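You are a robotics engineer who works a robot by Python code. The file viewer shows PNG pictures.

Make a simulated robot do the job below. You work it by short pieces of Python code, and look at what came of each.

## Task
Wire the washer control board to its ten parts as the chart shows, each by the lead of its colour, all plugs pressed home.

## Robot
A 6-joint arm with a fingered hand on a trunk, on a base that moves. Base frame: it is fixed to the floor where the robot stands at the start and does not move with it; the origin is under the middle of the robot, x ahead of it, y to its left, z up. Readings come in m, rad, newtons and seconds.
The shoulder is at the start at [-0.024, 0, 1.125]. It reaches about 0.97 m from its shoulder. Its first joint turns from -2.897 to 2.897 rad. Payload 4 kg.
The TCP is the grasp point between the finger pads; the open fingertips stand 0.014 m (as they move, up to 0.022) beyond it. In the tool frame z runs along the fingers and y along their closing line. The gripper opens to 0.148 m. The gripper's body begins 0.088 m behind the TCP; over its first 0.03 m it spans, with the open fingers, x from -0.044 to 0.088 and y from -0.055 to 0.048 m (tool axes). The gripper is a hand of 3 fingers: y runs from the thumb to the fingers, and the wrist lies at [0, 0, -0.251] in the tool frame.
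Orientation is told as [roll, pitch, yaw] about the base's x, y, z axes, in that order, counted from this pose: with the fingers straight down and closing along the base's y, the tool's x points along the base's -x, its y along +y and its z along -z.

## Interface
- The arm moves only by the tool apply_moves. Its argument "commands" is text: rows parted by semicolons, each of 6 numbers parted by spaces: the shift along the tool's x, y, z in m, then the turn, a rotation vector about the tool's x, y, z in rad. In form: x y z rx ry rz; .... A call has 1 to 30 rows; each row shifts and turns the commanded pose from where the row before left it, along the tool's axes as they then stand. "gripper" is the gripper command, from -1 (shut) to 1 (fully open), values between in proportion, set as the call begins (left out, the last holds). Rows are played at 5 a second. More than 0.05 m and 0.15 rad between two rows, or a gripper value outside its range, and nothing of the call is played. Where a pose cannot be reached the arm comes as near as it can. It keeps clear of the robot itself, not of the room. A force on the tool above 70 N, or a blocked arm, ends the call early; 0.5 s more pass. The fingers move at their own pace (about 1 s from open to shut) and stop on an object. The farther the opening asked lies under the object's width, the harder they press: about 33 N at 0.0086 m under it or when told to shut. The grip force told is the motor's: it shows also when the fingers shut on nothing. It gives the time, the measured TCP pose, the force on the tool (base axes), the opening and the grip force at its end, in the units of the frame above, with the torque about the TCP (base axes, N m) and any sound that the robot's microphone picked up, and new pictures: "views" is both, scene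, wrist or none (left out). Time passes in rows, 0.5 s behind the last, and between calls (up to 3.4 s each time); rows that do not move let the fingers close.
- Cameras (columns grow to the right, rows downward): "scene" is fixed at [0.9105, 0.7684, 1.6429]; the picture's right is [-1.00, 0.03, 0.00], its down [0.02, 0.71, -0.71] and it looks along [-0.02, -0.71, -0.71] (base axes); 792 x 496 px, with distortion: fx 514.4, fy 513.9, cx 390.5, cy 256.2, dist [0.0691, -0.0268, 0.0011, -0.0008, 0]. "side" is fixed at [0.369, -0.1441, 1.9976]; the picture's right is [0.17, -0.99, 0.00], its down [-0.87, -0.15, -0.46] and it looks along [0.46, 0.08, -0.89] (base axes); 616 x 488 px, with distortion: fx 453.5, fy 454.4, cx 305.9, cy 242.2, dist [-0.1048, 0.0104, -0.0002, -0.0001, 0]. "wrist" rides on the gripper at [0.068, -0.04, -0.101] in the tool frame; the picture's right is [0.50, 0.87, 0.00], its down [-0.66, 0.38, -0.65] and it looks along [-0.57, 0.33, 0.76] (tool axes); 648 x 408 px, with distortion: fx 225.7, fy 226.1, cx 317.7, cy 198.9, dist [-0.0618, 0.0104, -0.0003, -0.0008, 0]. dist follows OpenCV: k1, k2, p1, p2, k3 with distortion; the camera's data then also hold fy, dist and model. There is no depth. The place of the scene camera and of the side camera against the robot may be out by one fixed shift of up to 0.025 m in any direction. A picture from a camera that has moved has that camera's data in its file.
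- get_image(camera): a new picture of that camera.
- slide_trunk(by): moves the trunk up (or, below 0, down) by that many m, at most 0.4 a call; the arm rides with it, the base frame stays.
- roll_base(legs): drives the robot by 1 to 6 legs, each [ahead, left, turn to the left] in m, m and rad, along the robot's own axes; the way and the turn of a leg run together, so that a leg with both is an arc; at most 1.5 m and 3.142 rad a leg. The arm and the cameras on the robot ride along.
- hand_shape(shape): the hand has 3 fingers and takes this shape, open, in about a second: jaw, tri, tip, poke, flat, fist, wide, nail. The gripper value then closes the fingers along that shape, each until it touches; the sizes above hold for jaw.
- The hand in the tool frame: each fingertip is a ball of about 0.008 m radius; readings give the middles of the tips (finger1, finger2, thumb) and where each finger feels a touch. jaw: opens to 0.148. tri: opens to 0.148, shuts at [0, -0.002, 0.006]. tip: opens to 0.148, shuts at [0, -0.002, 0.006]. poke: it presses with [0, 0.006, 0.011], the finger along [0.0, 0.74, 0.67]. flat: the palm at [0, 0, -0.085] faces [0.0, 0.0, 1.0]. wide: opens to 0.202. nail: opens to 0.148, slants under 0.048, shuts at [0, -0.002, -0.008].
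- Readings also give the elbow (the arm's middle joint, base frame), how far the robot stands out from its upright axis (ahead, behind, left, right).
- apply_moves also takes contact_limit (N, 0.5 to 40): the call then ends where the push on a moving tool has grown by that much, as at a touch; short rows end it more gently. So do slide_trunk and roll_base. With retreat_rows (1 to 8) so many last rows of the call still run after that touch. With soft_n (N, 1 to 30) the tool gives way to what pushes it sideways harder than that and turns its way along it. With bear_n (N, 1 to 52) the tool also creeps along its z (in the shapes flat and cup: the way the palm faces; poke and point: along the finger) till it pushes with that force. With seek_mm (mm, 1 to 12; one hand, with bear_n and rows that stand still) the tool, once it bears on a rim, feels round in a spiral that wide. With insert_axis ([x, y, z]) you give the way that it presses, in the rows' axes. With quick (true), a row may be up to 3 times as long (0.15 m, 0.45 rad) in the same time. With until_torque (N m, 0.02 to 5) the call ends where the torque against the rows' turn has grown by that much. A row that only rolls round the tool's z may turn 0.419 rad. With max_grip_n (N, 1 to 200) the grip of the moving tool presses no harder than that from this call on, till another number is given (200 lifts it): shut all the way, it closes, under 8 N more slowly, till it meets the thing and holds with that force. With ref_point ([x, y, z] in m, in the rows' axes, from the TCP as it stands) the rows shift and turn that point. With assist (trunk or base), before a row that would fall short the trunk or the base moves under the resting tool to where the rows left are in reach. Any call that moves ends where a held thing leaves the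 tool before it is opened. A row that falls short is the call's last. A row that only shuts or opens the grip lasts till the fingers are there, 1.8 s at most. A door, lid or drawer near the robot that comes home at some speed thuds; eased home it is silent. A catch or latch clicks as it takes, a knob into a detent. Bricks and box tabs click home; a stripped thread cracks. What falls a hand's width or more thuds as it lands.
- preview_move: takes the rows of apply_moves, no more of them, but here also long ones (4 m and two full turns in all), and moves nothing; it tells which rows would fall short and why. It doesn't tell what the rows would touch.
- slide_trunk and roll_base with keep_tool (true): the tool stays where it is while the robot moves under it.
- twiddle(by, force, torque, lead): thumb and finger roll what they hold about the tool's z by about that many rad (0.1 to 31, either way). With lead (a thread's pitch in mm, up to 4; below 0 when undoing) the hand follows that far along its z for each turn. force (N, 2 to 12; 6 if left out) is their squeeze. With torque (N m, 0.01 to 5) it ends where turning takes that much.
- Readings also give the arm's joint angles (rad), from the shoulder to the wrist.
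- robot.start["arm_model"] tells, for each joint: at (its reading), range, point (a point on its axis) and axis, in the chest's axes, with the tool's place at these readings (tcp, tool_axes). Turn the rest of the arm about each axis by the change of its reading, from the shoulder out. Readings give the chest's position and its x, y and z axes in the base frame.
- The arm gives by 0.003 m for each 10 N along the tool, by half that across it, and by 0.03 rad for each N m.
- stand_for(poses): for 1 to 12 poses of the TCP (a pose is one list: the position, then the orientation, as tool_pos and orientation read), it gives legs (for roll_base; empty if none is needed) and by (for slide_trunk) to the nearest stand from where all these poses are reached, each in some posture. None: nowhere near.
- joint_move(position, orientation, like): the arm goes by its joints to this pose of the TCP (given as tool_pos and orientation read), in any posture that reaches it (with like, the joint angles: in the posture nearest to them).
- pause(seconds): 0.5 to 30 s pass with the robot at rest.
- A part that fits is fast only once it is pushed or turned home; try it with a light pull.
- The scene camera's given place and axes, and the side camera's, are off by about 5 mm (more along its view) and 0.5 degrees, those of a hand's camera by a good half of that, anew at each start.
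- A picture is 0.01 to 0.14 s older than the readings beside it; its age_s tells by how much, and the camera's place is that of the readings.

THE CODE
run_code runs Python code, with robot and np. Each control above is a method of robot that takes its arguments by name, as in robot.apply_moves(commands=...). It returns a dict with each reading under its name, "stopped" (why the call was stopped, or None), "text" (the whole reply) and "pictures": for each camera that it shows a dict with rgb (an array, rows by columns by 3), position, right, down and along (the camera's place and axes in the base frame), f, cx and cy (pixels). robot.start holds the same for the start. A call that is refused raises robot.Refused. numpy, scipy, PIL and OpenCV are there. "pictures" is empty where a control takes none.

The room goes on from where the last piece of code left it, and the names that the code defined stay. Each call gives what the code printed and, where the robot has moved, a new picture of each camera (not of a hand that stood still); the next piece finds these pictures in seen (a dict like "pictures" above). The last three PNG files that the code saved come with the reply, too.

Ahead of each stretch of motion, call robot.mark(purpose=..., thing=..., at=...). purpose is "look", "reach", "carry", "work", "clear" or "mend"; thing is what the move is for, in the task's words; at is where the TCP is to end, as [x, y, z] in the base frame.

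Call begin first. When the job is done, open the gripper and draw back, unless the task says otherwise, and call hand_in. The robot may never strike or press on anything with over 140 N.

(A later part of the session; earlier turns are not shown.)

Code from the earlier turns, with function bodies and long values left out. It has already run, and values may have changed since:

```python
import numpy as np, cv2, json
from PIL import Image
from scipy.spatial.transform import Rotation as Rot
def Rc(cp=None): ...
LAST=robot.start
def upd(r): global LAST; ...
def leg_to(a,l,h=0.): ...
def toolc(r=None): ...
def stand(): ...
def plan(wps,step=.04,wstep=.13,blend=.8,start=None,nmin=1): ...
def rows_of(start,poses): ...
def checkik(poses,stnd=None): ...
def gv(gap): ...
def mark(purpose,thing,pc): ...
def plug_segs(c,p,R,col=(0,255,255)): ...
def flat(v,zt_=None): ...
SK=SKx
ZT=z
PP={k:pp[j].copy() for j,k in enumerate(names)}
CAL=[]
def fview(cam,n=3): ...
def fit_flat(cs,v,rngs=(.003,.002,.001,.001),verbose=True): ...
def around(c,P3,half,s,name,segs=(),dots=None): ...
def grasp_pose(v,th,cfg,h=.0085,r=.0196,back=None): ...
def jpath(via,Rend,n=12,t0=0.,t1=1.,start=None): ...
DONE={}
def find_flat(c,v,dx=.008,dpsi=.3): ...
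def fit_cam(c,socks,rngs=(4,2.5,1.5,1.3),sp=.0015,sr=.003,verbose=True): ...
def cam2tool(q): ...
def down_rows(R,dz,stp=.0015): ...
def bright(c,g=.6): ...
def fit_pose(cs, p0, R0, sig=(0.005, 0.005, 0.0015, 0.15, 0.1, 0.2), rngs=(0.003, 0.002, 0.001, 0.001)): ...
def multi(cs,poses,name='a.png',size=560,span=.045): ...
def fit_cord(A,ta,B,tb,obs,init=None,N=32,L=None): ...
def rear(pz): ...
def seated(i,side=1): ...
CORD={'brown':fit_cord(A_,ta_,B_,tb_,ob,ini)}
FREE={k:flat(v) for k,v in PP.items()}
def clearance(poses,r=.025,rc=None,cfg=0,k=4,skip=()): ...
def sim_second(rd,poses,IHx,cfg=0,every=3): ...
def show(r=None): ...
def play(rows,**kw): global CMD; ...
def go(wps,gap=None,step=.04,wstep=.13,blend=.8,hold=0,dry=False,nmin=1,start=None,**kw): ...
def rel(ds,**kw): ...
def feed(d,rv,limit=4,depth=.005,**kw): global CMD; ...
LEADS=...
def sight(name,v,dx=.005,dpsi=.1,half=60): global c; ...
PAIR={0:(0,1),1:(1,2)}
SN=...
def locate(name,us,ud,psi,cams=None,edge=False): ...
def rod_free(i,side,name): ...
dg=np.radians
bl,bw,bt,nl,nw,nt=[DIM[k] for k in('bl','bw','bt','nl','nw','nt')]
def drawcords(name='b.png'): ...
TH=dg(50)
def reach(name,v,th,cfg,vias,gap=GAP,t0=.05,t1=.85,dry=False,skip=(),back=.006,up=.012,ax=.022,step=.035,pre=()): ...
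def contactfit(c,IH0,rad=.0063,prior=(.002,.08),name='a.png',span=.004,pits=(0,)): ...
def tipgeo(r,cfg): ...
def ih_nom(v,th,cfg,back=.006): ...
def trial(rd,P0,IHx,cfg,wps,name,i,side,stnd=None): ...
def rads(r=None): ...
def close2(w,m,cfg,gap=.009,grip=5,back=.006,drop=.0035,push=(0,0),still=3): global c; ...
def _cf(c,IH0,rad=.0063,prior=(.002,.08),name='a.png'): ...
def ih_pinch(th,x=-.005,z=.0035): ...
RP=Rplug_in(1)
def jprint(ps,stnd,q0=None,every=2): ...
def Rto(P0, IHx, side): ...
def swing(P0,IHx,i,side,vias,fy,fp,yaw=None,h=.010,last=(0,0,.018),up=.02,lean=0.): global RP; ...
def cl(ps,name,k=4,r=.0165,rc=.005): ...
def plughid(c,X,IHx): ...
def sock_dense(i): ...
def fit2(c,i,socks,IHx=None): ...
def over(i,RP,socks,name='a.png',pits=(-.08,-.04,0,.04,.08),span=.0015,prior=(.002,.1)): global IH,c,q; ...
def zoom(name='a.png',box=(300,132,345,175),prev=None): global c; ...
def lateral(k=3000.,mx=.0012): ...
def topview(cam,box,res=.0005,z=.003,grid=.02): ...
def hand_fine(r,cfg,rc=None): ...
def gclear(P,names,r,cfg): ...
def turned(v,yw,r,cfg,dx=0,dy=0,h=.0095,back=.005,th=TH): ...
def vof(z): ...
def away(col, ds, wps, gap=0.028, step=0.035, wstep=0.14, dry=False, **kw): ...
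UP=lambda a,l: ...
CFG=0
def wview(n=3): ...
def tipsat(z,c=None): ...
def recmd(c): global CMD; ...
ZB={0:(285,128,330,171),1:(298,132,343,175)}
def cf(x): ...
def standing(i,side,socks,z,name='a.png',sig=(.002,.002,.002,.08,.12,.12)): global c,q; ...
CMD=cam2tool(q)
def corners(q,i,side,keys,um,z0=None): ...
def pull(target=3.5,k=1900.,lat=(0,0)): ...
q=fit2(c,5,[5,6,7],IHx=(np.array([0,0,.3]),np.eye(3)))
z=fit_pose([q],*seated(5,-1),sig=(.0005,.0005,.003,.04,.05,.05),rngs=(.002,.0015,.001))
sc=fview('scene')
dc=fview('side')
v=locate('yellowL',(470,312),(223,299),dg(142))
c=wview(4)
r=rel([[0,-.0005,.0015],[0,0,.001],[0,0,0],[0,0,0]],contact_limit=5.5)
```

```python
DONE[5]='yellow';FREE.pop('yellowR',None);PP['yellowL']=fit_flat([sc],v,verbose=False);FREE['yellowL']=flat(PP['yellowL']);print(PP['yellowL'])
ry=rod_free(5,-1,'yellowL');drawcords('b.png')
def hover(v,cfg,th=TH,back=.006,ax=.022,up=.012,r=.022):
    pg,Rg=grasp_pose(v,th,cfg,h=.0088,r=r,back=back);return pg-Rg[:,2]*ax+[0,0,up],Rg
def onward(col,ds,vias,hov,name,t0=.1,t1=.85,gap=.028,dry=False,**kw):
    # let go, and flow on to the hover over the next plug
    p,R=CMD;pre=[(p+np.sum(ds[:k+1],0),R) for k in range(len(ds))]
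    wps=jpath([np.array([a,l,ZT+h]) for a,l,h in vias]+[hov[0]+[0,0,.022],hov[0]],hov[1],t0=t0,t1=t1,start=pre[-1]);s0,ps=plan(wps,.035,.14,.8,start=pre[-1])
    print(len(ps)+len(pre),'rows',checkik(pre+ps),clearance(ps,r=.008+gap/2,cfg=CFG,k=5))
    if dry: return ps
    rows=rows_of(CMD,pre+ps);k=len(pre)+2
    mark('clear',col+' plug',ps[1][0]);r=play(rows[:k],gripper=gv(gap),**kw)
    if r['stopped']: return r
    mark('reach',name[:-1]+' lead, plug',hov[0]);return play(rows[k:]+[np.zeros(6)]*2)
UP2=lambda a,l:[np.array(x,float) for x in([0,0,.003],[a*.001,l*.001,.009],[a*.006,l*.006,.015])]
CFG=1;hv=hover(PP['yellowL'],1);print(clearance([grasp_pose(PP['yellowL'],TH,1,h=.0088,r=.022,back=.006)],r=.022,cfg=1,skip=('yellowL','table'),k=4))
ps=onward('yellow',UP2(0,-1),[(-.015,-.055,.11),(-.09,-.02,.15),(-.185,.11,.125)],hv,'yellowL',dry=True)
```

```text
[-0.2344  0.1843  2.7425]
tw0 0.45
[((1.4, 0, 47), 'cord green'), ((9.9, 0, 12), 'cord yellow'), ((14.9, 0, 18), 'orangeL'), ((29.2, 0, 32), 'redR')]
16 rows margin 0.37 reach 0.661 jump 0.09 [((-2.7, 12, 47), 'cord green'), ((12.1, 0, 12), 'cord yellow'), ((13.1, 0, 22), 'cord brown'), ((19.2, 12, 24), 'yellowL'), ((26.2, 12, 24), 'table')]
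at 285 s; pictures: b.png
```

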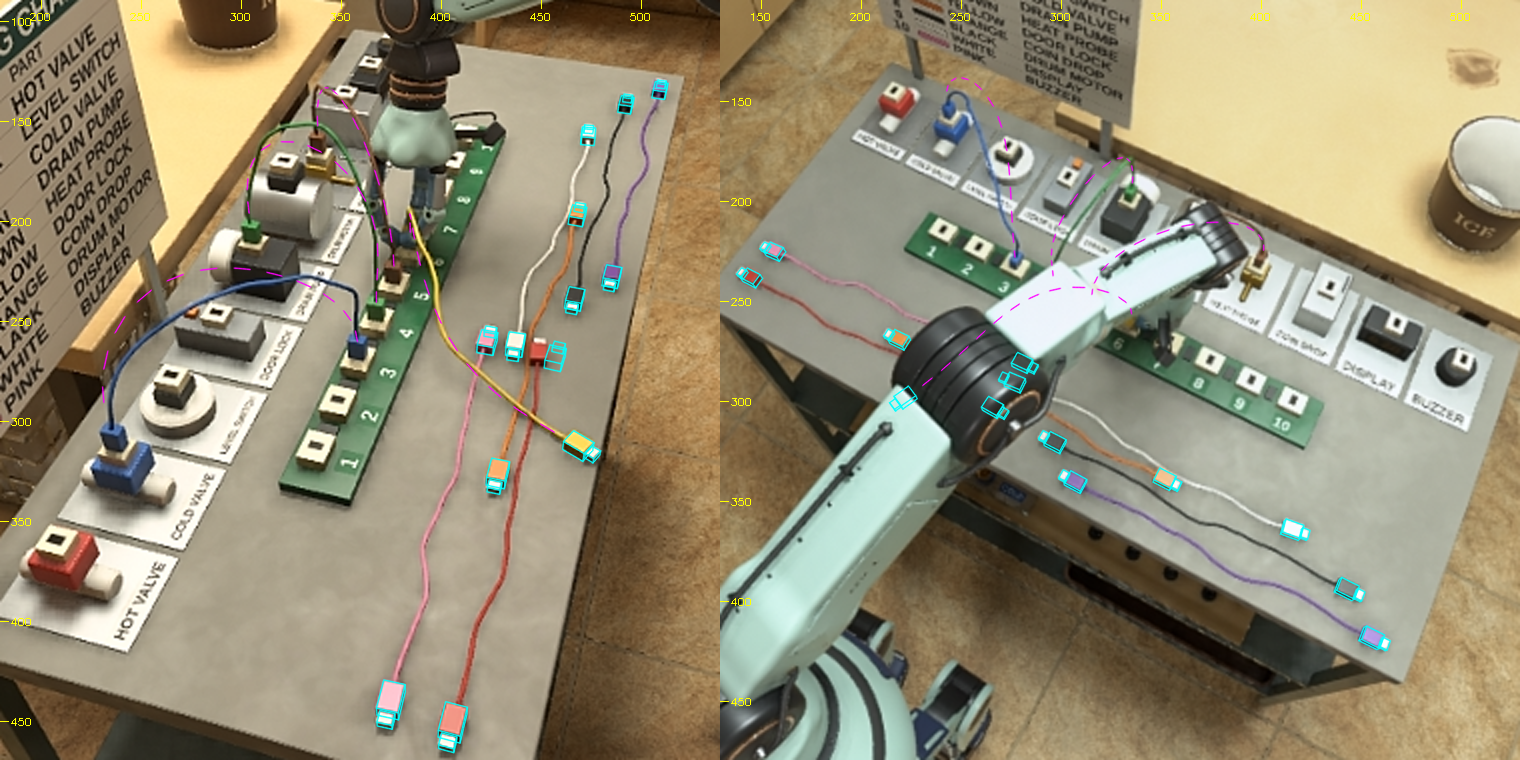

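```python
def refit(col,ps_,pd_):
    i,j=LEADS[col];A,B=rear(seated(i))[0],rear(seated(j))[0];X0=CORD[col];X0=X0 if np.linalg.norm(X0[0]-A)<.02 else X0[::-1]
    t=np.linspace(0,1,len(X0));ini=np.array([np.interp(np.linspace(0,1,25),t,X0[:,k]) for k in range(3)]).T
    CORD[col]=fit_cord(A,[0,0,1],B,[0,0,1],[(sc,ps_),(dc,pd_)],init=ini,N=24);print(col,np.round(CORD[col][2:-1:2]-[0,0,ZT],3).tolist())
refit('blue',[(236,290),(241,271),(260,253),(290,237.5),(325,229.5),(347.5,230),(355,236)],[(245,147.5),(251,146.5),(257.5,157.5),(262.5,180),(270,205),(277,220)])
refit('green',[(304,185),(309,164),(327.5,152.5),(347.5,156.5),(361,180),(367,210)],[(335,182.5),(330,180),(315,195),(301.5,217.5)])
PP['redR']=find_flat(sc,np.array([-.172,.072,-1.45]),dx=.008,dpsi=.3);FREE['redR']=flat(PP['redR'])
for th in(50,45,42):
    hv=hover(PP['yellowL'],1,dg(th),ax=.014,up=.018);print(th,clearance([grasp_pose(PP['yellowL'],dg(th),1,h=.0088,r=.022,back=.006)],r=.022,cfg=1,skip=('yellowL','table'),k=3))
    ps=onward('yellow',UP2(0,-1),[(-.015,-.055,.11),(-.11,-.02,.15),(-.205,.11,.125)],hv,'yellowL',dry=True,t0=.15,t1=.92)
drawcords('b.png')
```

```text
blue [[0.0, 0.148, 0.08], [0.001, 0.152, 0.112], [0.007, 0.166, 0.139], [0.022, 0.186, 0.158], [0.043, 0.208, 0.169], [0.067, 0.229, 0.173], [0.091, 0.25, 0.172], [0.113, 0.272, 0.167], [0.132, 0.296, 0.159], [0.147, 0.32, 0.143], [0.151, 0.339, 0.119]]
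green [[0.001, 0.086, 0.08], [0.002, 0.081, 0.112], [0.006, 0.076, 0.143], [0.014, 0.068, 0.173], [0.029, 0.06, 0.2], [0.053, 0.051, 0.219], [0.084, 0.047, 0.219], [0.112, 0.049, 0.203], [0.133, 0.049, 0.179], [0.144, 0.05, 0.149], [0.15, 0.05, 0.118]]
flat [-0.1734  0.0758 -1.4154] moved [-0.0014  0.0038  0.0346]
50 [((9.9, 0, 12), 'cord yellow'), ((13.7, 0, 47), 'cord green'), ((14.9, 0, 18), 'orangeL')]
17 rows margin 0.44 reach 0.661 jump 0.09 [((11.9, 0, 12), 'cord yellow'), ((12.9, 0, 22), 'cord brown'), ((14.4, 13, 47), 'cord green'), ((18.1, 13, 24), 'yellowL'), ((27.1, 13, 24), 'table')]
45 [((9.9, 0, 12), 'cord yellow'), ((16.0, 0, 18), 'orangeL'), ((34.1, 0, 47), 'cord green')]
17 rows margin 0.53 reach 0.661 jump 0.09 [((11.9, 0, 12), 'cord yellow'), ((12.9, 0, 22), 'cord brown'), ((18.8, 13, 24), 'yellowL'), ((28.0, 13, 24), 'table'), ((31.2, 0, 12), 'plug5')]
42 [((9.9, 0, 12), 'cord yellow'), ((16.7, 0, 18), 'orangeL'), ((39.7, 0, 32), 'redR')]
17 rows margin 0.58 reach 0.661 jump 0.09 [((11.9, 0, 12), 'cord yellow'), ((12.9, 0, 22), 'cord brown'), ((19.1, 13, 24), 'yellowL'), ((28.5, 13, 24), 'table'), ((31.2, 0, 12), 'plug5')]
at 285 s; pictures: b.png
```

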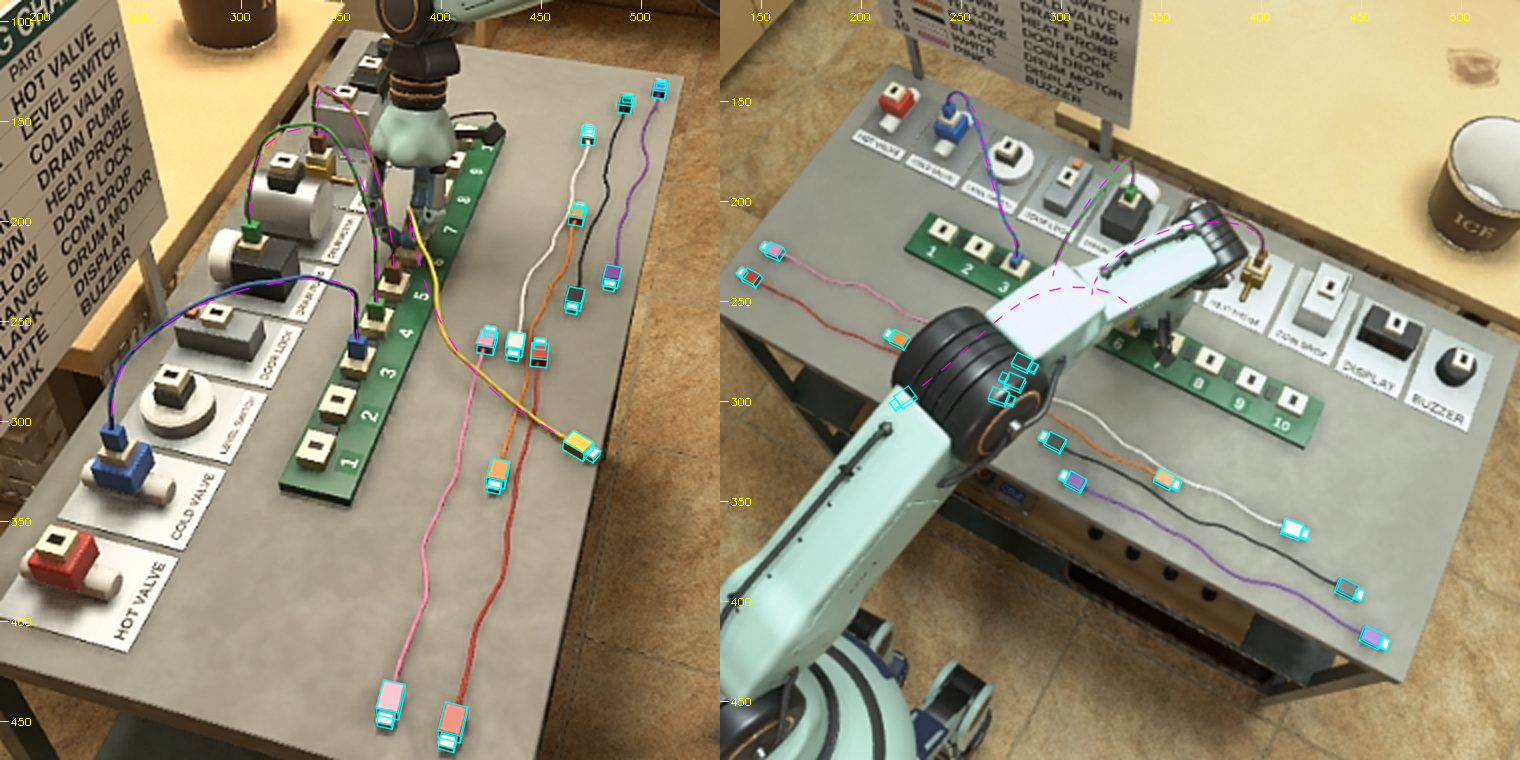

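```python
def letgo(i,col,away,gap=.028,k=1.,**kw):
    DONE[i]=col;a=np.array([away[0],away[1],0.]);ds=[[0,0,.002],a*.001+[0,0,.008],a*.007*k+[0,0,.016],a*.010*k+[0,0,.014]]
    mark('clear',col+' plug',CMD[0]+np.sum(ds,0));return rel(ds,gripper=gv(gap),**kw)
def seatcheck(i,side,socks,name='a.png'):
    global c,q
    c=wview(4);q=fit_cam(c,socks,sp=.002,sr=.005,verbose=False);z=fit_pose([q],*seated(i,side),sig=(.0006,.0006,.003,.04,.08,.08),rngs=(.002,.0015,.001));print('proud mm %.1f'%((z[0][2]-seated(i)[0][2])*1e3));multi([dict(q,rgb=bright(q,.75)),fview('scene')],[seated(i,side)],name,450,.035)
CFG=0;r=letgo(5,'yellow',(-.3,-1));seatcheck(5,-1,[4,5,6,7])
```

```text
t 286.0 tcp [-0.0033 -0.0461  0.9494] F [ 0.9  0.3 -0.4] gap 0.0278 grip 0.0 |  | 
    off command mm [-0.   2.3 -1.2]
pose [-0.0011 -0.0298  0.0378] nose dir [ 0.1207  0.0067 -0.9927] psi 0.055 width dir [0.9927 0.0061 0.1208] rms 0.66
proud mm 1.1
at 286 s; pictures: scene, wrist, side, a.png
```

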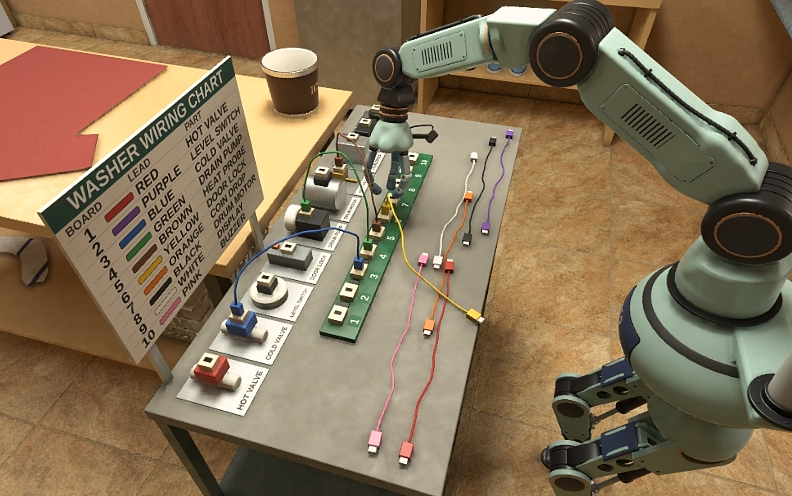

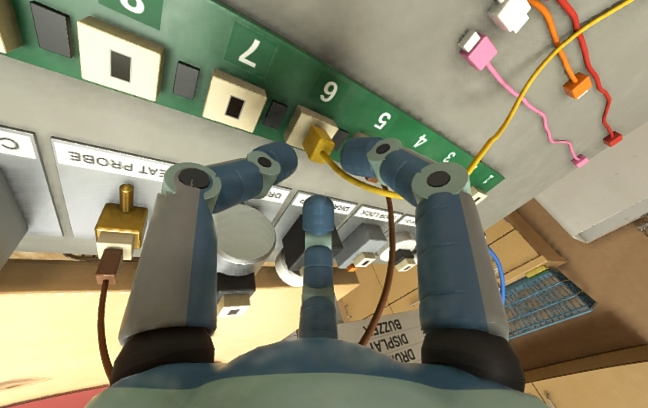

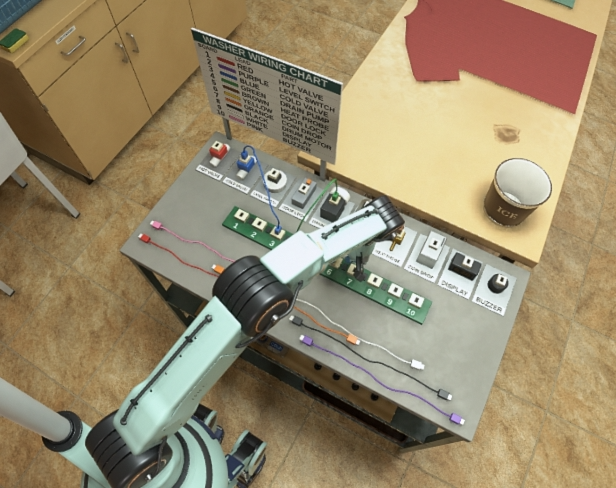

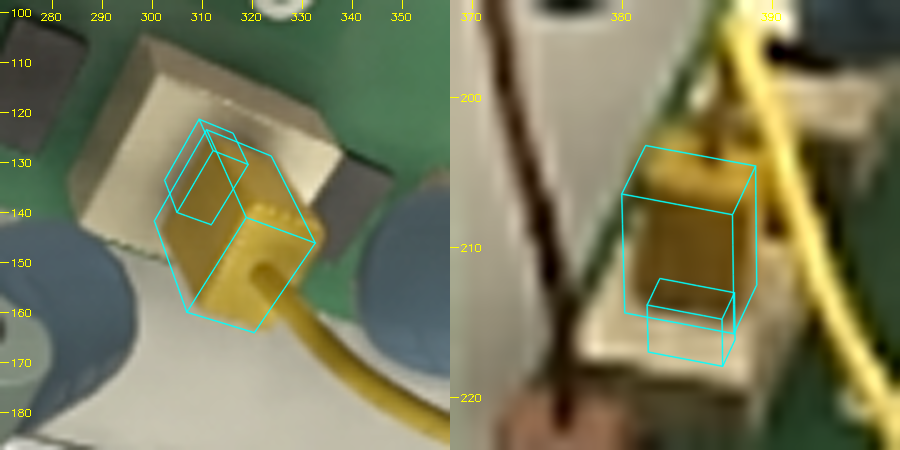

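```python
def tiltof(ks,i,socks=None):
    qs=[]
    for k in ks:
        qs.append(fit_cam(k,socks or [i],sp=.002,sr=.004,verbose=False))
    z0=seated(i,1);z=fit_pose(qs,*z0,sig=(.001,.001,.003,.06,.12,.12),rngs=(.002,.0015,.001));n_=z[0]+z[1][:,0]*(bl/2+nl)-SK[i]
    print('   ->',SN[i],'tilt a,l deg',np.round(np.degrees(-z[1][:2,0]),1),'nose short mm %.1f'%((n_[2]+nl)*1e3));return qs,z
kk=[k for k in CAL if abs(k['tool'][0][2]-.9099)<.0003][-1];kh=[k for k in CAL if abs(k['tool'][0][2]-.9608)<.0003][-1]
ims=[]
for ks,i,so in(([kk],4,[4,5,6]),([kk,c],16,[16,6,7]),([kh],2,[1,2,3]),([kh],3,[1,2,3]),([c],5,[5,6,7])):
    qs,z=tiltof(ks,i,so);half=int(.03*qs[0]['f']/np.linalg.norm(z[0]-qs[0]['position']))+4;ims.append(cv2.resize(around(dict(qs[0],rgb=bright(qs[0],.7)),z[0],half,360/(2*half),None,plug_segs(qs[0],*seated(i))),(360,360)))
Image.fromarray(np.hstack(ims)).save('a.png')
```

```text
pose [0.0004 0.0299 0.0388] nose dir [ 0.0039  0.0329 -0.9995] psi 1.453 width dir [-1.     -0.0052 -0.0041] rms 0.22
   -> board socket 5 tilt a,l deg [-0.2 -1.9] nose short mm 2.1
pose [ 0.153  -0.1499  0.0582] nose dir [ 0.0859  0.0052 -0.9963] psi 0.061 width dir [-0.996   0.0248 -0.0858] rms 0.84
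   -> the heat probe tilt a,l deg [-4.9 -0.3] nose short mm 1.6
pose [0.0007 0.15   0.0387] nose dir [-0.0334  0.0196 -0.9993] psi 2.611 width dir [-0.9993  0.0143  0.0337] rms 0.62
   -> board socket 3 tilt a,l deg [ 1.9 -1.1] nose short mm 2.0
pose [-0.0001  0.09    0.0387] nose dir [-0.0327 -0.0962 -0.9948] psi -1.899 width dir [-0.9993 -0.0129  0.0341] rms 0.57
   -> board socket 4 tilt a,l deg [1.9 5.5] nose short mm 2.2
pose [-0.0015 -0.0302  0.0386] nose dir [ 0.1241  0.0124 -0.9922] psi 0.099 width dir [-0.9922 -0.0099 -0.1242] rms 0.62
   -> board socket 6 tilt a,l deg [-7.1 -0.7] nose short mm 2.1
at 286 s; pictures: a.png
```

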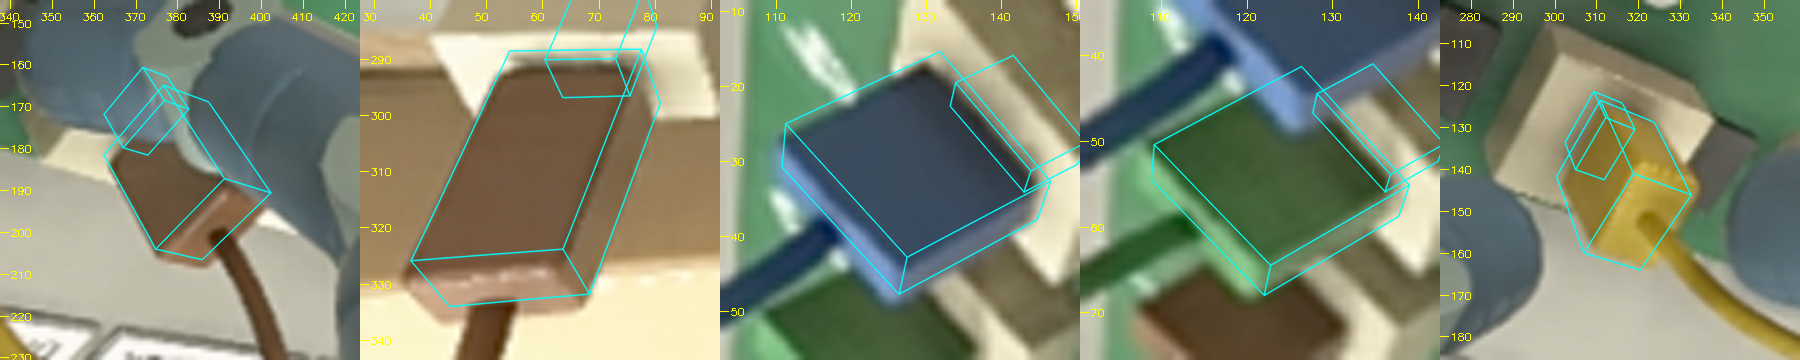

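```python
sc=fview('scene');v=locate('yellowL',(475,315),None,dg(155),cams=[sc]);v=PP['yellowL']=fit_flat([sc],v,verbose=False);FREE['yellowL']=flat(v);print(v,np.degrees(v[2]))
ry=rod_free(5,-1,'yellowL');CFG=1;THg=dg(48)
ps=reach('yellowL',v,THg,1,[(-.04,-.05,.125),(-.12,-.01,.15),(-.21,.11,.125)],t0=.1,t1=.92,dry=True,ax=.016,up=.016)
k=clearance(ps,r=.022,cfg=1,k=1)
if k[0][0][0]>8:
    r=reach('yellowL',v,THg,1,[(-.04,-.05,.125),(-.12,-.01,.15),(-.21,.11,.125)],t0=.1,t1=.92,ax=.016,up=.016);v=sight('yellowL',v,dx=.007,dpsi=.2)
```

```text
top at [-0.2479  0.1923  0.012 ]
pose [-0.2438  0.1893  0.0058] nose dir [-0.936   0.3314 -0.1185] psi 2.801 width dir [-0.3339 -0.9426  0.0009] rms 0.61
[-0.2445  0.1898  2.7492] 157.51643732452234
tw0 0.48
13 rows margin 0.50 reach 0.650 jump 0.10
way [((17.1, 0, 12), 'cord yellow'), ((17.1, 0, 20), 'cord brown'), ((18.1, 12, 24), 'yellowL'), ((26.8, 12, 24), 'table')] 
grasp [((9.9, 0, 12), 'cord yellow'), ((12.7, 0, 20), 'orangeL'), ((32.7, 0, 47), 'cord green')]
13 rows margin 0.50 reach 0.650 jump 0.10
way [((17.1, 0, 12), 'cord yellow'), ((17.1, 0, 20), 'cord brown'), ((18.1, 12, 24), 'yellowL'), ((26.8, 12, 24), 'table')] 
grasp [((9.9, 0, 12), 'cord yellow'), ((12.7, 0, 20), 'orangeL'), ((32.7, 0, 47), 'cord green')]
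15 rows margin 0.50 reach 0.650 jump 0.10
t 289.3 tcp [-0.2323  0.1847  0.9071] F [ 0.3  0.1 -0.1] gap 0.0266 grip 0.1 |  | 
    off command mm [-1.7  0.6 -0.4]
flat [-0.245   0.1904  2.6827] moved [-0.0005  0.0006 -0.0664]
at 289 s; pictures: scene, wrist, side, a.png
```

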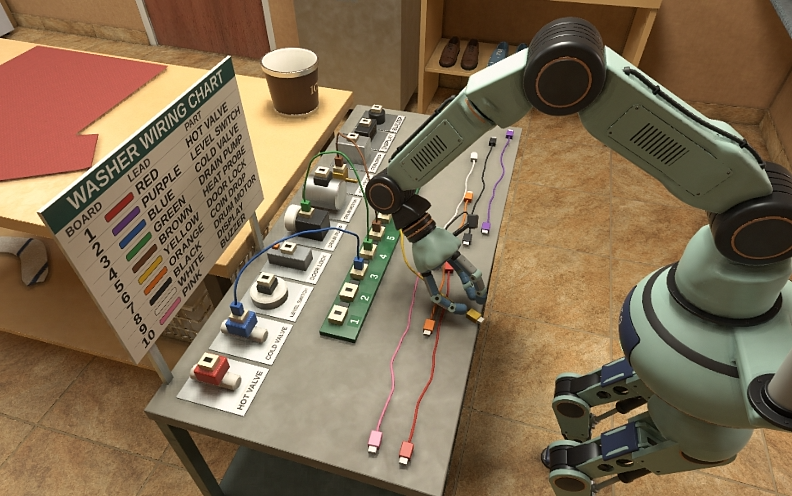

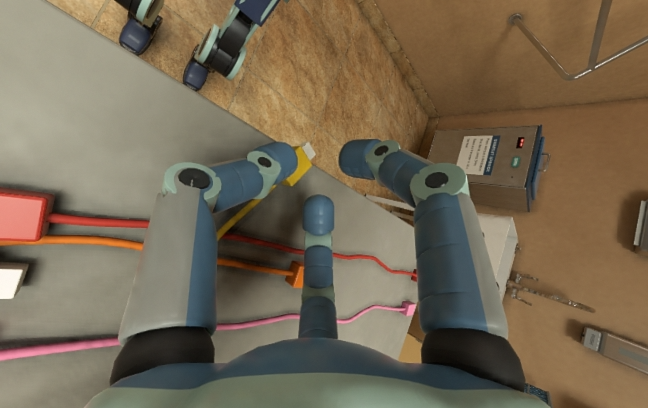

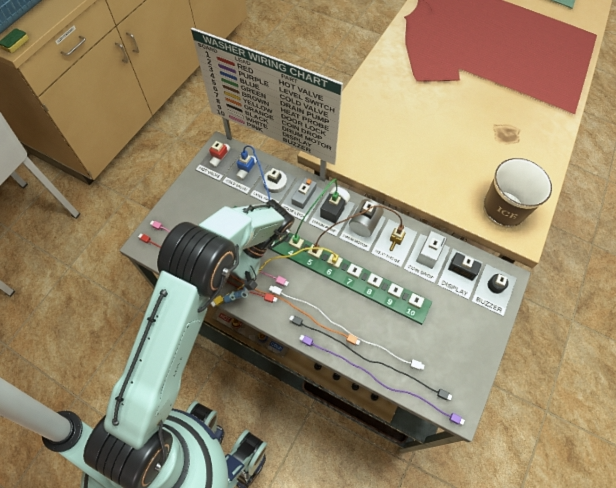

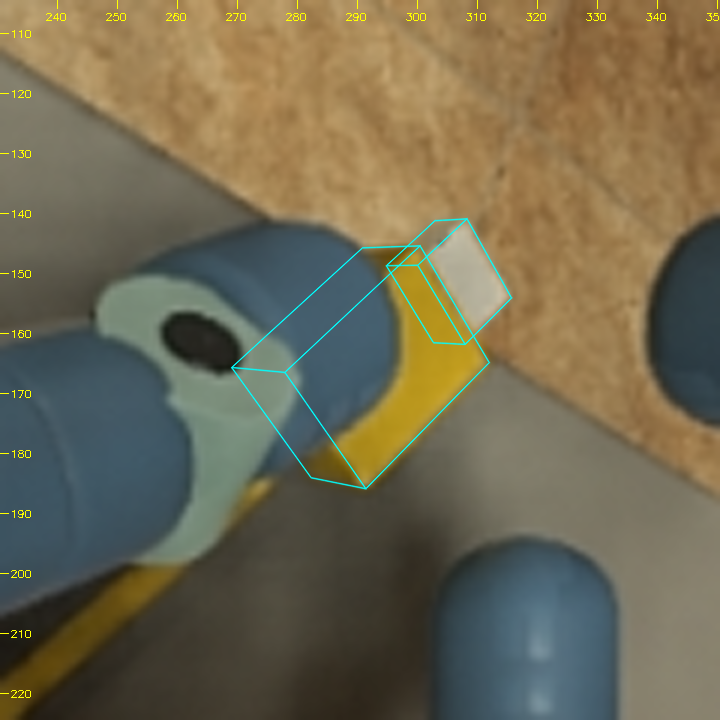

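```python
def descend(v,th,cfg,back=.006,lim=2.5,off=(0,0,0),r_=.022):
    global CMD,c
    CMD=cam2tool(c);pg,Rg=grasp_pose(v+off,th,cfg,h=.0088,r=r_,back=back)
    s0,a=plan([(pg+[0,0,.0105],Rg)],step=.008,start=CMD);r=play(rows_of(s0,a)+down_rows(Rg,.013,.0022),contact_limit=lim)
    c=wview();w=find_flat(c,v,dx=.004,dpsi=.1);m=np.array(tipsat(flat(w),c))[list(PAIR[cfg])]*1e-3;print('pair in the plug frame mm',np.round(m*1e3,1).tolist(),rads());return w,m
def okpair(m): return abs(m[:,1].mean())<.003 and abs(m[0,0]-m[1,0])<.005 and -.0095<m[:,0].mean()<-.002 and m[:,2].max()<.0058
w,m=descend(v,THg,1)
if okpair(m):
    r=close2(w,m,1,drop=.0035);c=wview();IH=contactfit(c,ih_pinch(THg),prior=(.002,.06),span=.003)
else: around(c,flat(w)[0],55,6,'a.png',plug_segs(c,*flat(w)))
```

```text
t 292.1 tcp [-0.2417  0.1884  0.8821] F [0.6 0.5 0.8] gap 0.0277 grip 0.1 | stopped in row 10: the force on the tool changed by as much as was ask | 
    tips [[0.0197, 0.0104, 0.0059], [-0.0184, 0.011, 0.0065], [0.0, -0.0221, 0.006]] touch [None, None, [-0.006, -0.0229, 0.0146]]
    off command mm [0. 0. 0.]
flat [-0.2442  0.1896  2.6899] moved [ 0.0008 -0.0007  0.0072]
pair in the plug frame mm [[-5.2, -18.5, 4.3], [-5.7, 19.4, 4.1]] r [22.3 21.4 22.1] touch [0, 0, 1]
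t 293.4 tcp [-0.2407  0.1875  0.8804] F [-0.3 -1.2  3.8] gap 0.0183 grip 4.8 |  | 
    tips [[0.0075, 0.0049, 0.0031], [-0.012, 0.0096, 0.0046], [-0.0001, -0.0168, 0.0049]] touch [None, [-0.0113, 0.0048, 0.005], [-0.0034, -0.0142, 0.0087]]
    off command mm [-0.4 -0.5  1.8]
r [ 9.  15.4 16.8] touch [0, 1, 1]
coarse [ 0.   0.  -0.5] 0 in hand: theta 47.9 tips [[4.3, -2.1, 16.6], [-4.9, -14.4, 3.7], [-5.3, 14.6, 3.8]] n 93 rms 0.34 moved [ 0.2  0.2 -0.1] [-0.09 -0.    0.05]
at 293 s; pictures: scene, wrist, side, a.png
```

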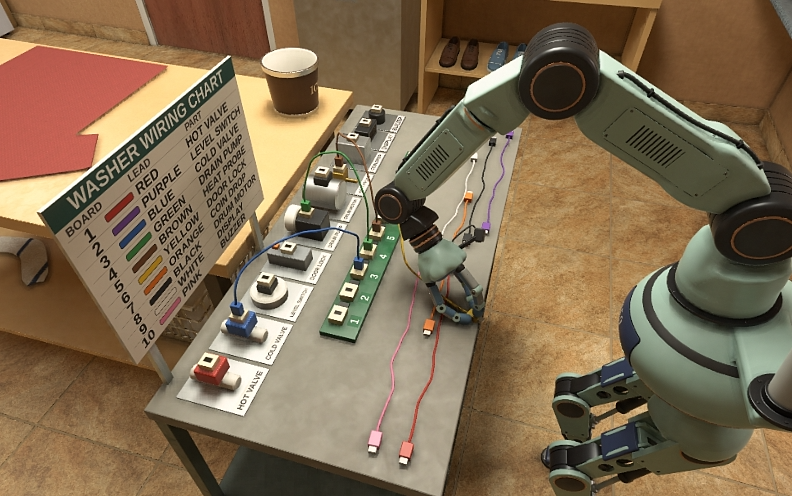

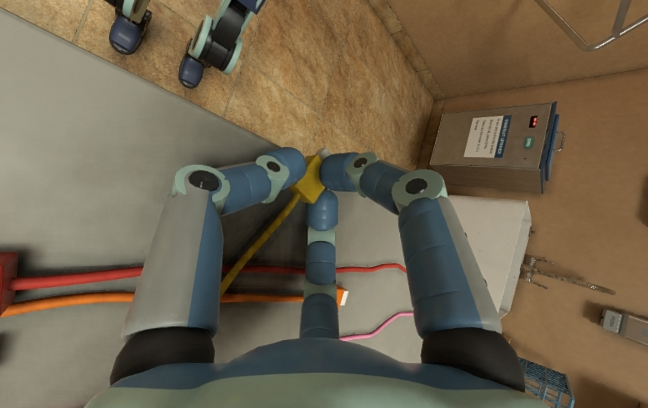

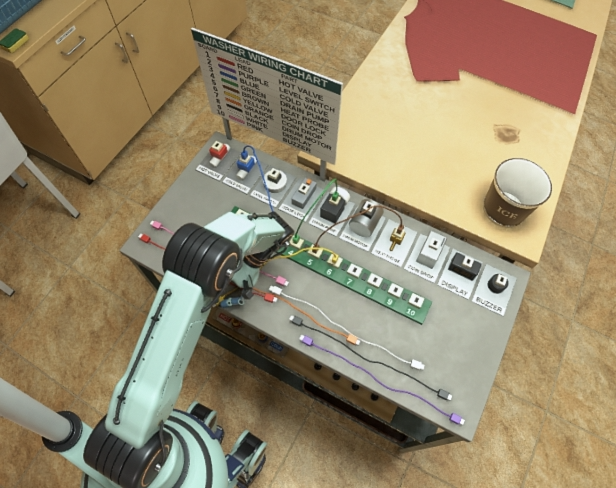

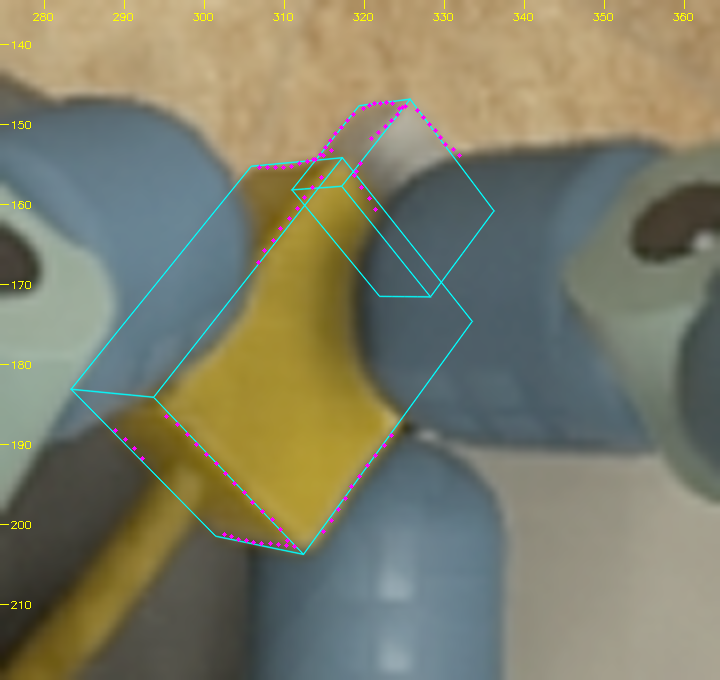

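```python
P0=CMD;I56=(lambda pv,Q:(pv+Q@(IH[0]-pv),Q@IH[1]))(np.array(LAST['fingertips'])[[1,2]].mean(0),Rot.from_rotvec(IH[1][:,1]*dg(7)).as_matrix())
V=[(-.225,.175,.10),(-.205,.155,.165),(-.078,.145,.165),(.02,.135,.205),(.11,.115,.19),(.148,.10,.13)]
W=swing(P0,I56,13,1,V,[.3,.6,.6,.85,1,1],[.3,.55,.55,.75,.95,1],lean=.035,last=(-.002,-.033,.010))
W1=W[:5];ps=go(W1,dry=True);print(cl(ps[1:],'yellowL'))
ST=(-.473,.09,0);s0,ps2=plan(W[7:],.03,.14,.7,start=W[6]);print(len(ps2),checkik(ps2,ST))
for p in ps2: print(np.round(p[0]-[0,0,ZT],3),np.round(p[0]+p[1]@[.075,-.044,-.108]-[0,0,ZT],3),cl([p],'yellowL',3))
r2=sim_second(ry,[P0]+ps+[W[6]]+ps2+[ps2[-1]]*3,I56,1);print(np.round(r2.curve()[2::3]-[0,0,ZT],3).tolist())
```

```text
10 rows margin 0.56 reach 0.559 jump 0.20
[((33.8, 0, 12), 'table'), ((43.7, 0, 17), 'orangeL'), ((64.3, 0, 47), 'cord green'), ((65.8, 0, 32), 'redR')]
13 margin 0.59 reach 0.687 jump 1.09
[-0.064  0.144  0.171] [-0.152  0.158  0.277] [((50.6, 0, 16), 'cord blue'), ((69.6, 0, 16), 'cord green'), ((113.6, 0, 12), 'plug2')]
[-0.037  0.141  0.182] [-0.126  0.17   0.284] [((44.3, 0, 12), 'cord blue'), ((59.6, 0, 16), 'cord green'), ((120.0, 0, 12), 'plug2')]
[-0.01   0.138  0.193] [-0.098  0.183  0.29 ] [((43.1, 0, 1), 'cord blue'), ((55.7, 0, 12), 'cord green'), ((122.0, 0, 24), 'cord brown')]
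[0.017 0.135 0.201] [-0.068  0.194  0.293] [((41.8, 0, 4), 'cord blue'), ((51.5, 0, 24), 'cord green'), ((119.7, 0, 24), 'cord brown')]
[0.046 0.129 0.201] [-0.037  0.202  0.285] [((45.3, 0, 5), 'cord blue'), ((46.1, 0, 26), 'cord green'), ((115.0, 0, 24), 'cord brown')]
[0.074 0.123 0.196] [-0.004  0.208  0.273] [((43.6, 0, 28), 'cord green'), ((49.2, 0, 8), 'cord blue'), ((98.5, 0, 47), 'chart')]
[0.101 0.117 0.19 ] [0.028 0.213 0.258] [((45.1, 0, 14), 'cord green'), ((61.4, 0, 8), 'cord blue'), ((64.9, 0, 47), 'chart')]
[0.121 0.111 0.172] [0.05  0.211 0.236] [((39.0, 0, 12), 'cord green'), ((42.8, 0, 47), 'chart'), ((45.1, 0, 42), 'cord blue')]
[0.137 0.104 0.148] [0.066 0.207 0.208] [((20.4, 0, 42), 'cord blue'), ((27.0, 0, 47), 'chart'), ((33.0, 0, 12), 'cord green')]
[0.147 0.107 0.124] [0.077 0.211 0.182] [((2.5, 0, 42), 'cord blue'), ((16.2, 0, 47), 'chart'), ((36.4, 0, 12), 'cord green')]
[0.151 0.124 0.102] [0.08  0.228 0.16 ] [((-4.2, 0, 42), 'cord blue'), ((13.0, 0, 47), 'chart'), ((28.3, 0, 20), 'postR')]
[0.152 0.148 0.087] [0.082 0.252 0.146] [((5.2, 0, 43), 'cord blue'), ((11.2, 0, 47), 'chart'), ((23.6, 0, 0), 'sock13')]
[0.153 0.162 0.083] [0.082 0.266 0.141] [((2.3, 0, 43), 'cord blue'), ((10.3, 0, 47), 'chart'), ((19.4, 0, 0), 'sock13')]
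hand-cord mm [16 23 26 29 31 32 33 33 33 34 36 37 36 35 34 34 34 34] twist -1.39
[[0.002, -0.028, 0.08], [0.012, -0.018, 0.125], [0.032, 0.004, 0.163], [0.059, 0.035, 0.187], [0.089, 0.072, 0.193], [0.118, 0.108, 0.181], [0.14, 0.136, 0.149], [0.151, 0.149, 0.105]]
at 293 s; pictures: none, as the robot has not moved
```

```python
mark('carry','yellow plug to the door lock',W[-1][0]);r=go(W1,gripper=gv(.009),max_grip_n=20);print(rads())
r=upd(robot.roll_base(legs=[leg_to(-.473,.085)]));show();CMD=toolc();print(stand(),rads())
c=wview();IH=contactfit(c,I56,prior=(.002,.1),span=.0015,pits=(-.1,-.05,0,.05,.1))
```

```text
10 rows margin 0.56 reach 0.559 jump 0.20
t 295.9 tcp [-0.2041  0.1565  1.0234] F [-0.3  0.9 -0.1] gap 0.0182 grip 14.3 |  | 
    tips [[0.0016, 0.0007, -0.0006], [-0.0126, 0.0095, 0.0047], [-0.0001, -0.0168, 0.0049]] touch [[-0.0032, 0.0043, 0.0078], [-0.0105, 0.0042, 0.0052], [-0.0019, -0.0116, 0.0051]]
    off command mm [ 0.9  1.5 -1.4]
r [ 1.7 15.8 16.8] touch [1, 1, 1]
t 297.5 tcp [-0.0774  0.1573  1.0217] F [0.2 0.3 0.3] gap 0.0187 grip 8.4 |  | 
    tips [[0.0033, 0.0022, -0.0002], [-0.0128, 0.0092, 0.0052], [-0.0001, -0.0168, 0.0049]] touch [None, [-0.0107, 0.0038, 0.0048], [-0.0016, -0.0102, 0.0047]]
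[-0.4727  0.0861  0.0033] r [ 4.  15.8 16.8] touch [0, 1, 1]
coarse [ 0.5  0.  -1. ] -0.05 in hand: theta 53.7 tips [[-2.9, -0.7, 15.7], [-5.4, -14.2, 3.5], [-5.4, 14.7, 3.3]] n 75 rms 0.24 moved [ 0.4  0.4 -0.7] [0.05 0.03 0.01]
at 298 s; pictures: scene, wrist, side, a.png
```

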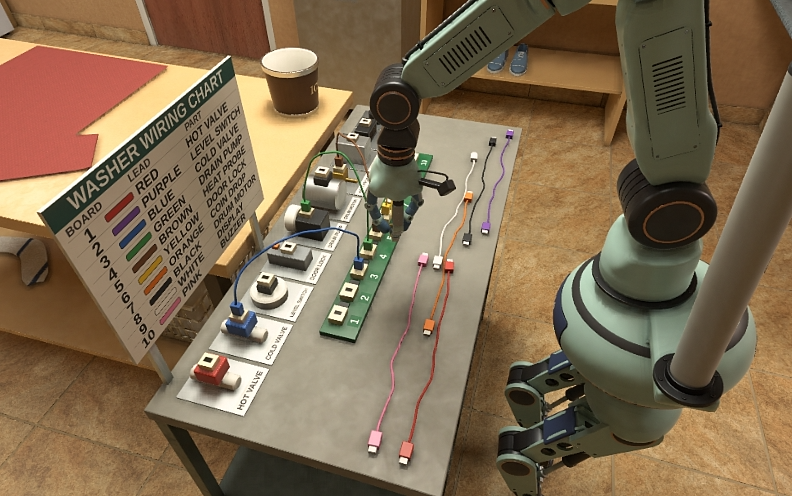

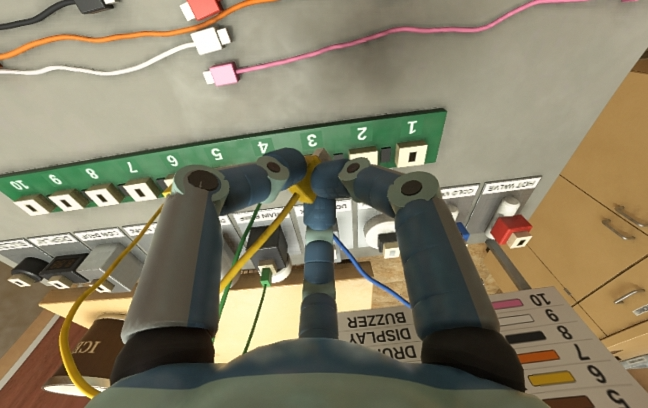

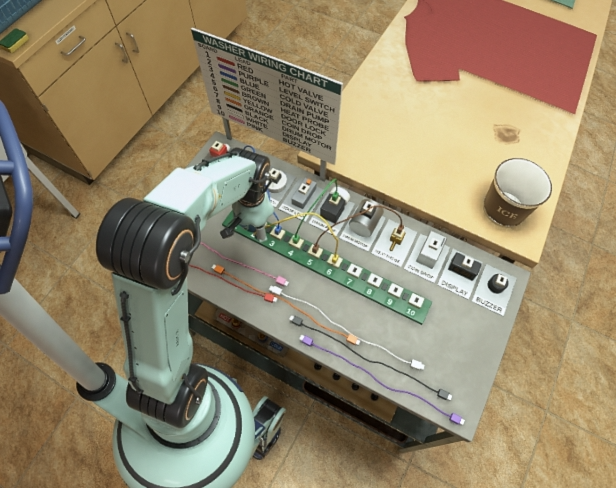

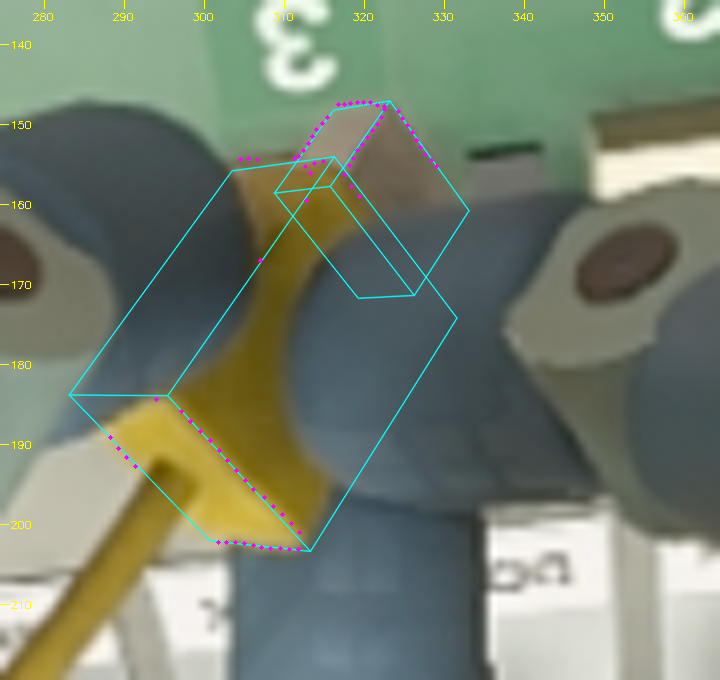

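```python
W2=swing(CMD,IH,13,1,[(.02,.135,.205),(.11,.113,.185),(.147,.097,.122)],[.6,1,1],[.45,.9,1],lean=.035,last=(-.002,-.033,.007),up=0)
ps=go(W2,dry=True,step=.03,blend=.7);k=cl(ps,'yellowL',5);print(k);assert all(x[0][0]>8 or x[1].startswith('cord') for x in k)
r=go(W2,step=.03,blend=.7,hold=2);print(rads());d,rv=over(13,RP,[12,13,14],pits=(-.05,0,.05,.1))
```

```text
13 rows margin 0.59 reach 0.680 jump 0.17
[((0.2, 9, 42), 'cord blue'), ((19.4, 12, 0), 'sock13'), ((19.4, 12, 47), 'chart'), ((27.3, 12, 8), 'sock12'), ((28.4, 12, 0), 'part13')]
15 rows margin 0.59 reach 0.680 jump 0.17
t 300.9 tcp [0.1523 0.1663 0.9442] F [-0.3 -0.3 -0.1] gap 0.0185 grip 13.8 |  | 
    tips [[0.0008, 0.001, -0.002], [-0.0143, 0.0086, 0.0054], [-0.0001, -0.0168, 0.0049]] touch [[-0.002, -0.0022, 0.0073], [-0.0103, 0.0036, 0.0051], [-0.0026, -0.0115, 0.005]]
    off command mm [-0.4  3.9  1.5]
r [ 1.3 16.7 16.8] touch [1, 1, 1]
coarse [-1.  0.  0.] 0.05 in hand: theta 56.6 tips [[-5.9, -0.7, 15.0], [-5.3, -14.7, 3.0], [-5.0, 14.4, 3.3]] n 86 rms 0.24 moved [ 0.  -0.4  0.6] [ 0.03  0.   -0.01]
socket fit mm [-0.1  0.6 -1.8] n 81 rms 0.50
nose - slot mm [ 0.5  2.6 11.8] plug rot [-0.05  -0.029 -0.036]
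at 301 s; pictures: scene, wrist, side, a.png
```

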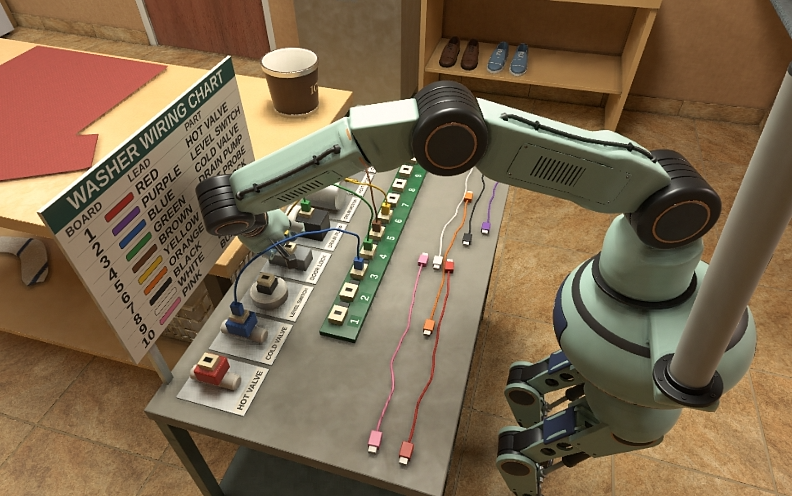

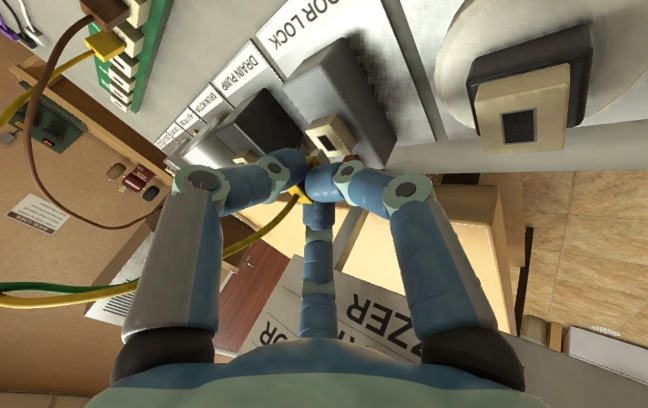

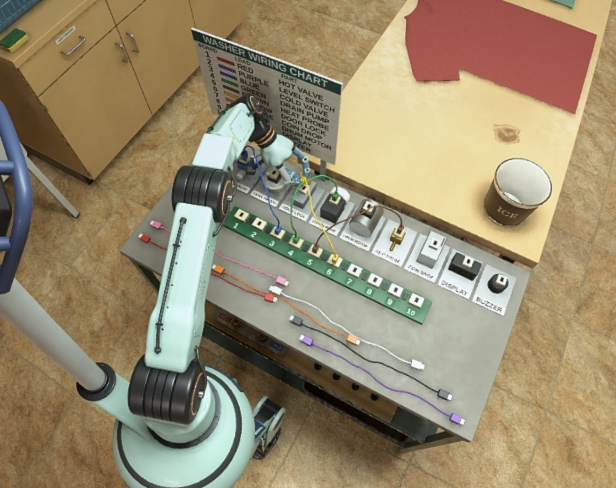

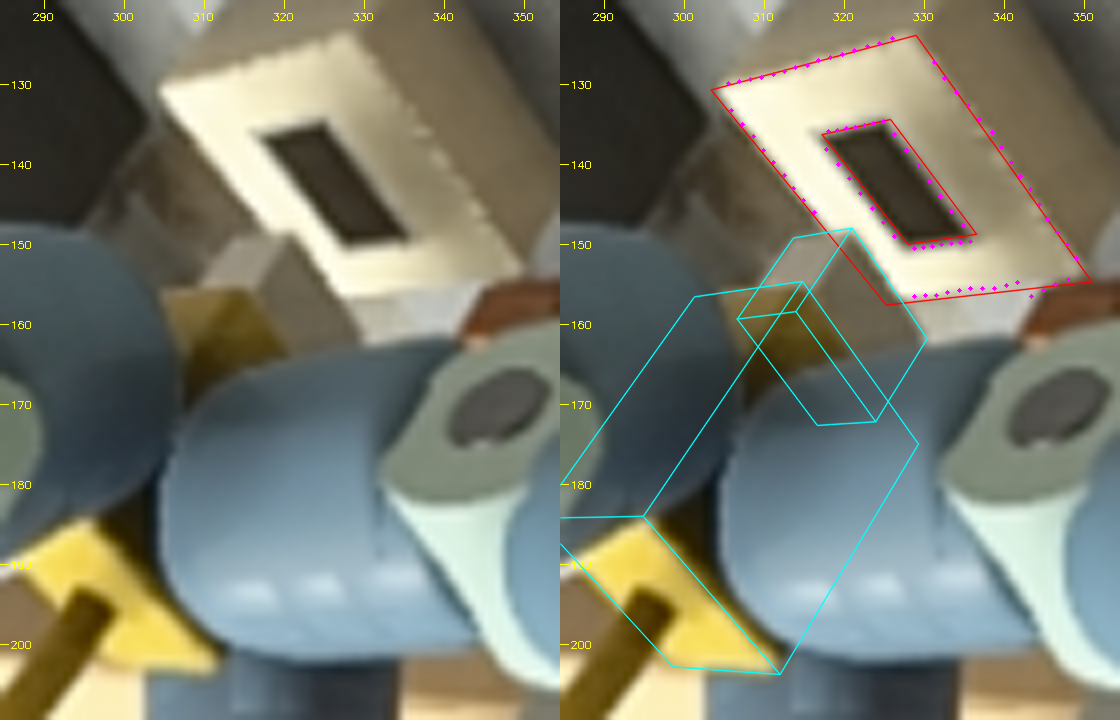

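```python
mark('work','yellow plug into the door lock',toolc()[0]-[0,0,d[2]+.007])
r=feed(d,rv*[.8,.3,.7],limit=3.5,depth=.006);print(rads());zoom(box=ZB[CFG])
```

```text
t 303.1 tcp [0.1512 0.1604 0.9319] F [-0.   1.9  0.4] gap 0.0186 grip 19.8 | stopped in row 8: the force on the tool changed by as much as was aske | 
    tips [[0.001, 0.0014, -0.0015], [-0.0133, 0.0082, 0.0046], [0.0, -0.0162, 0.0045]] touch [[-0.0016, -0.0016, 0.0075], [-0.0111, 0.004, 0.0046], [-0.0024, -0.0112, 0.0048]]
    off command mm [0. 0. 0.]
r [ 1.7 15.6 16.2] touch [1, 1, 1]
at 303 s; pictures: scene, wrist, side, a.png
```

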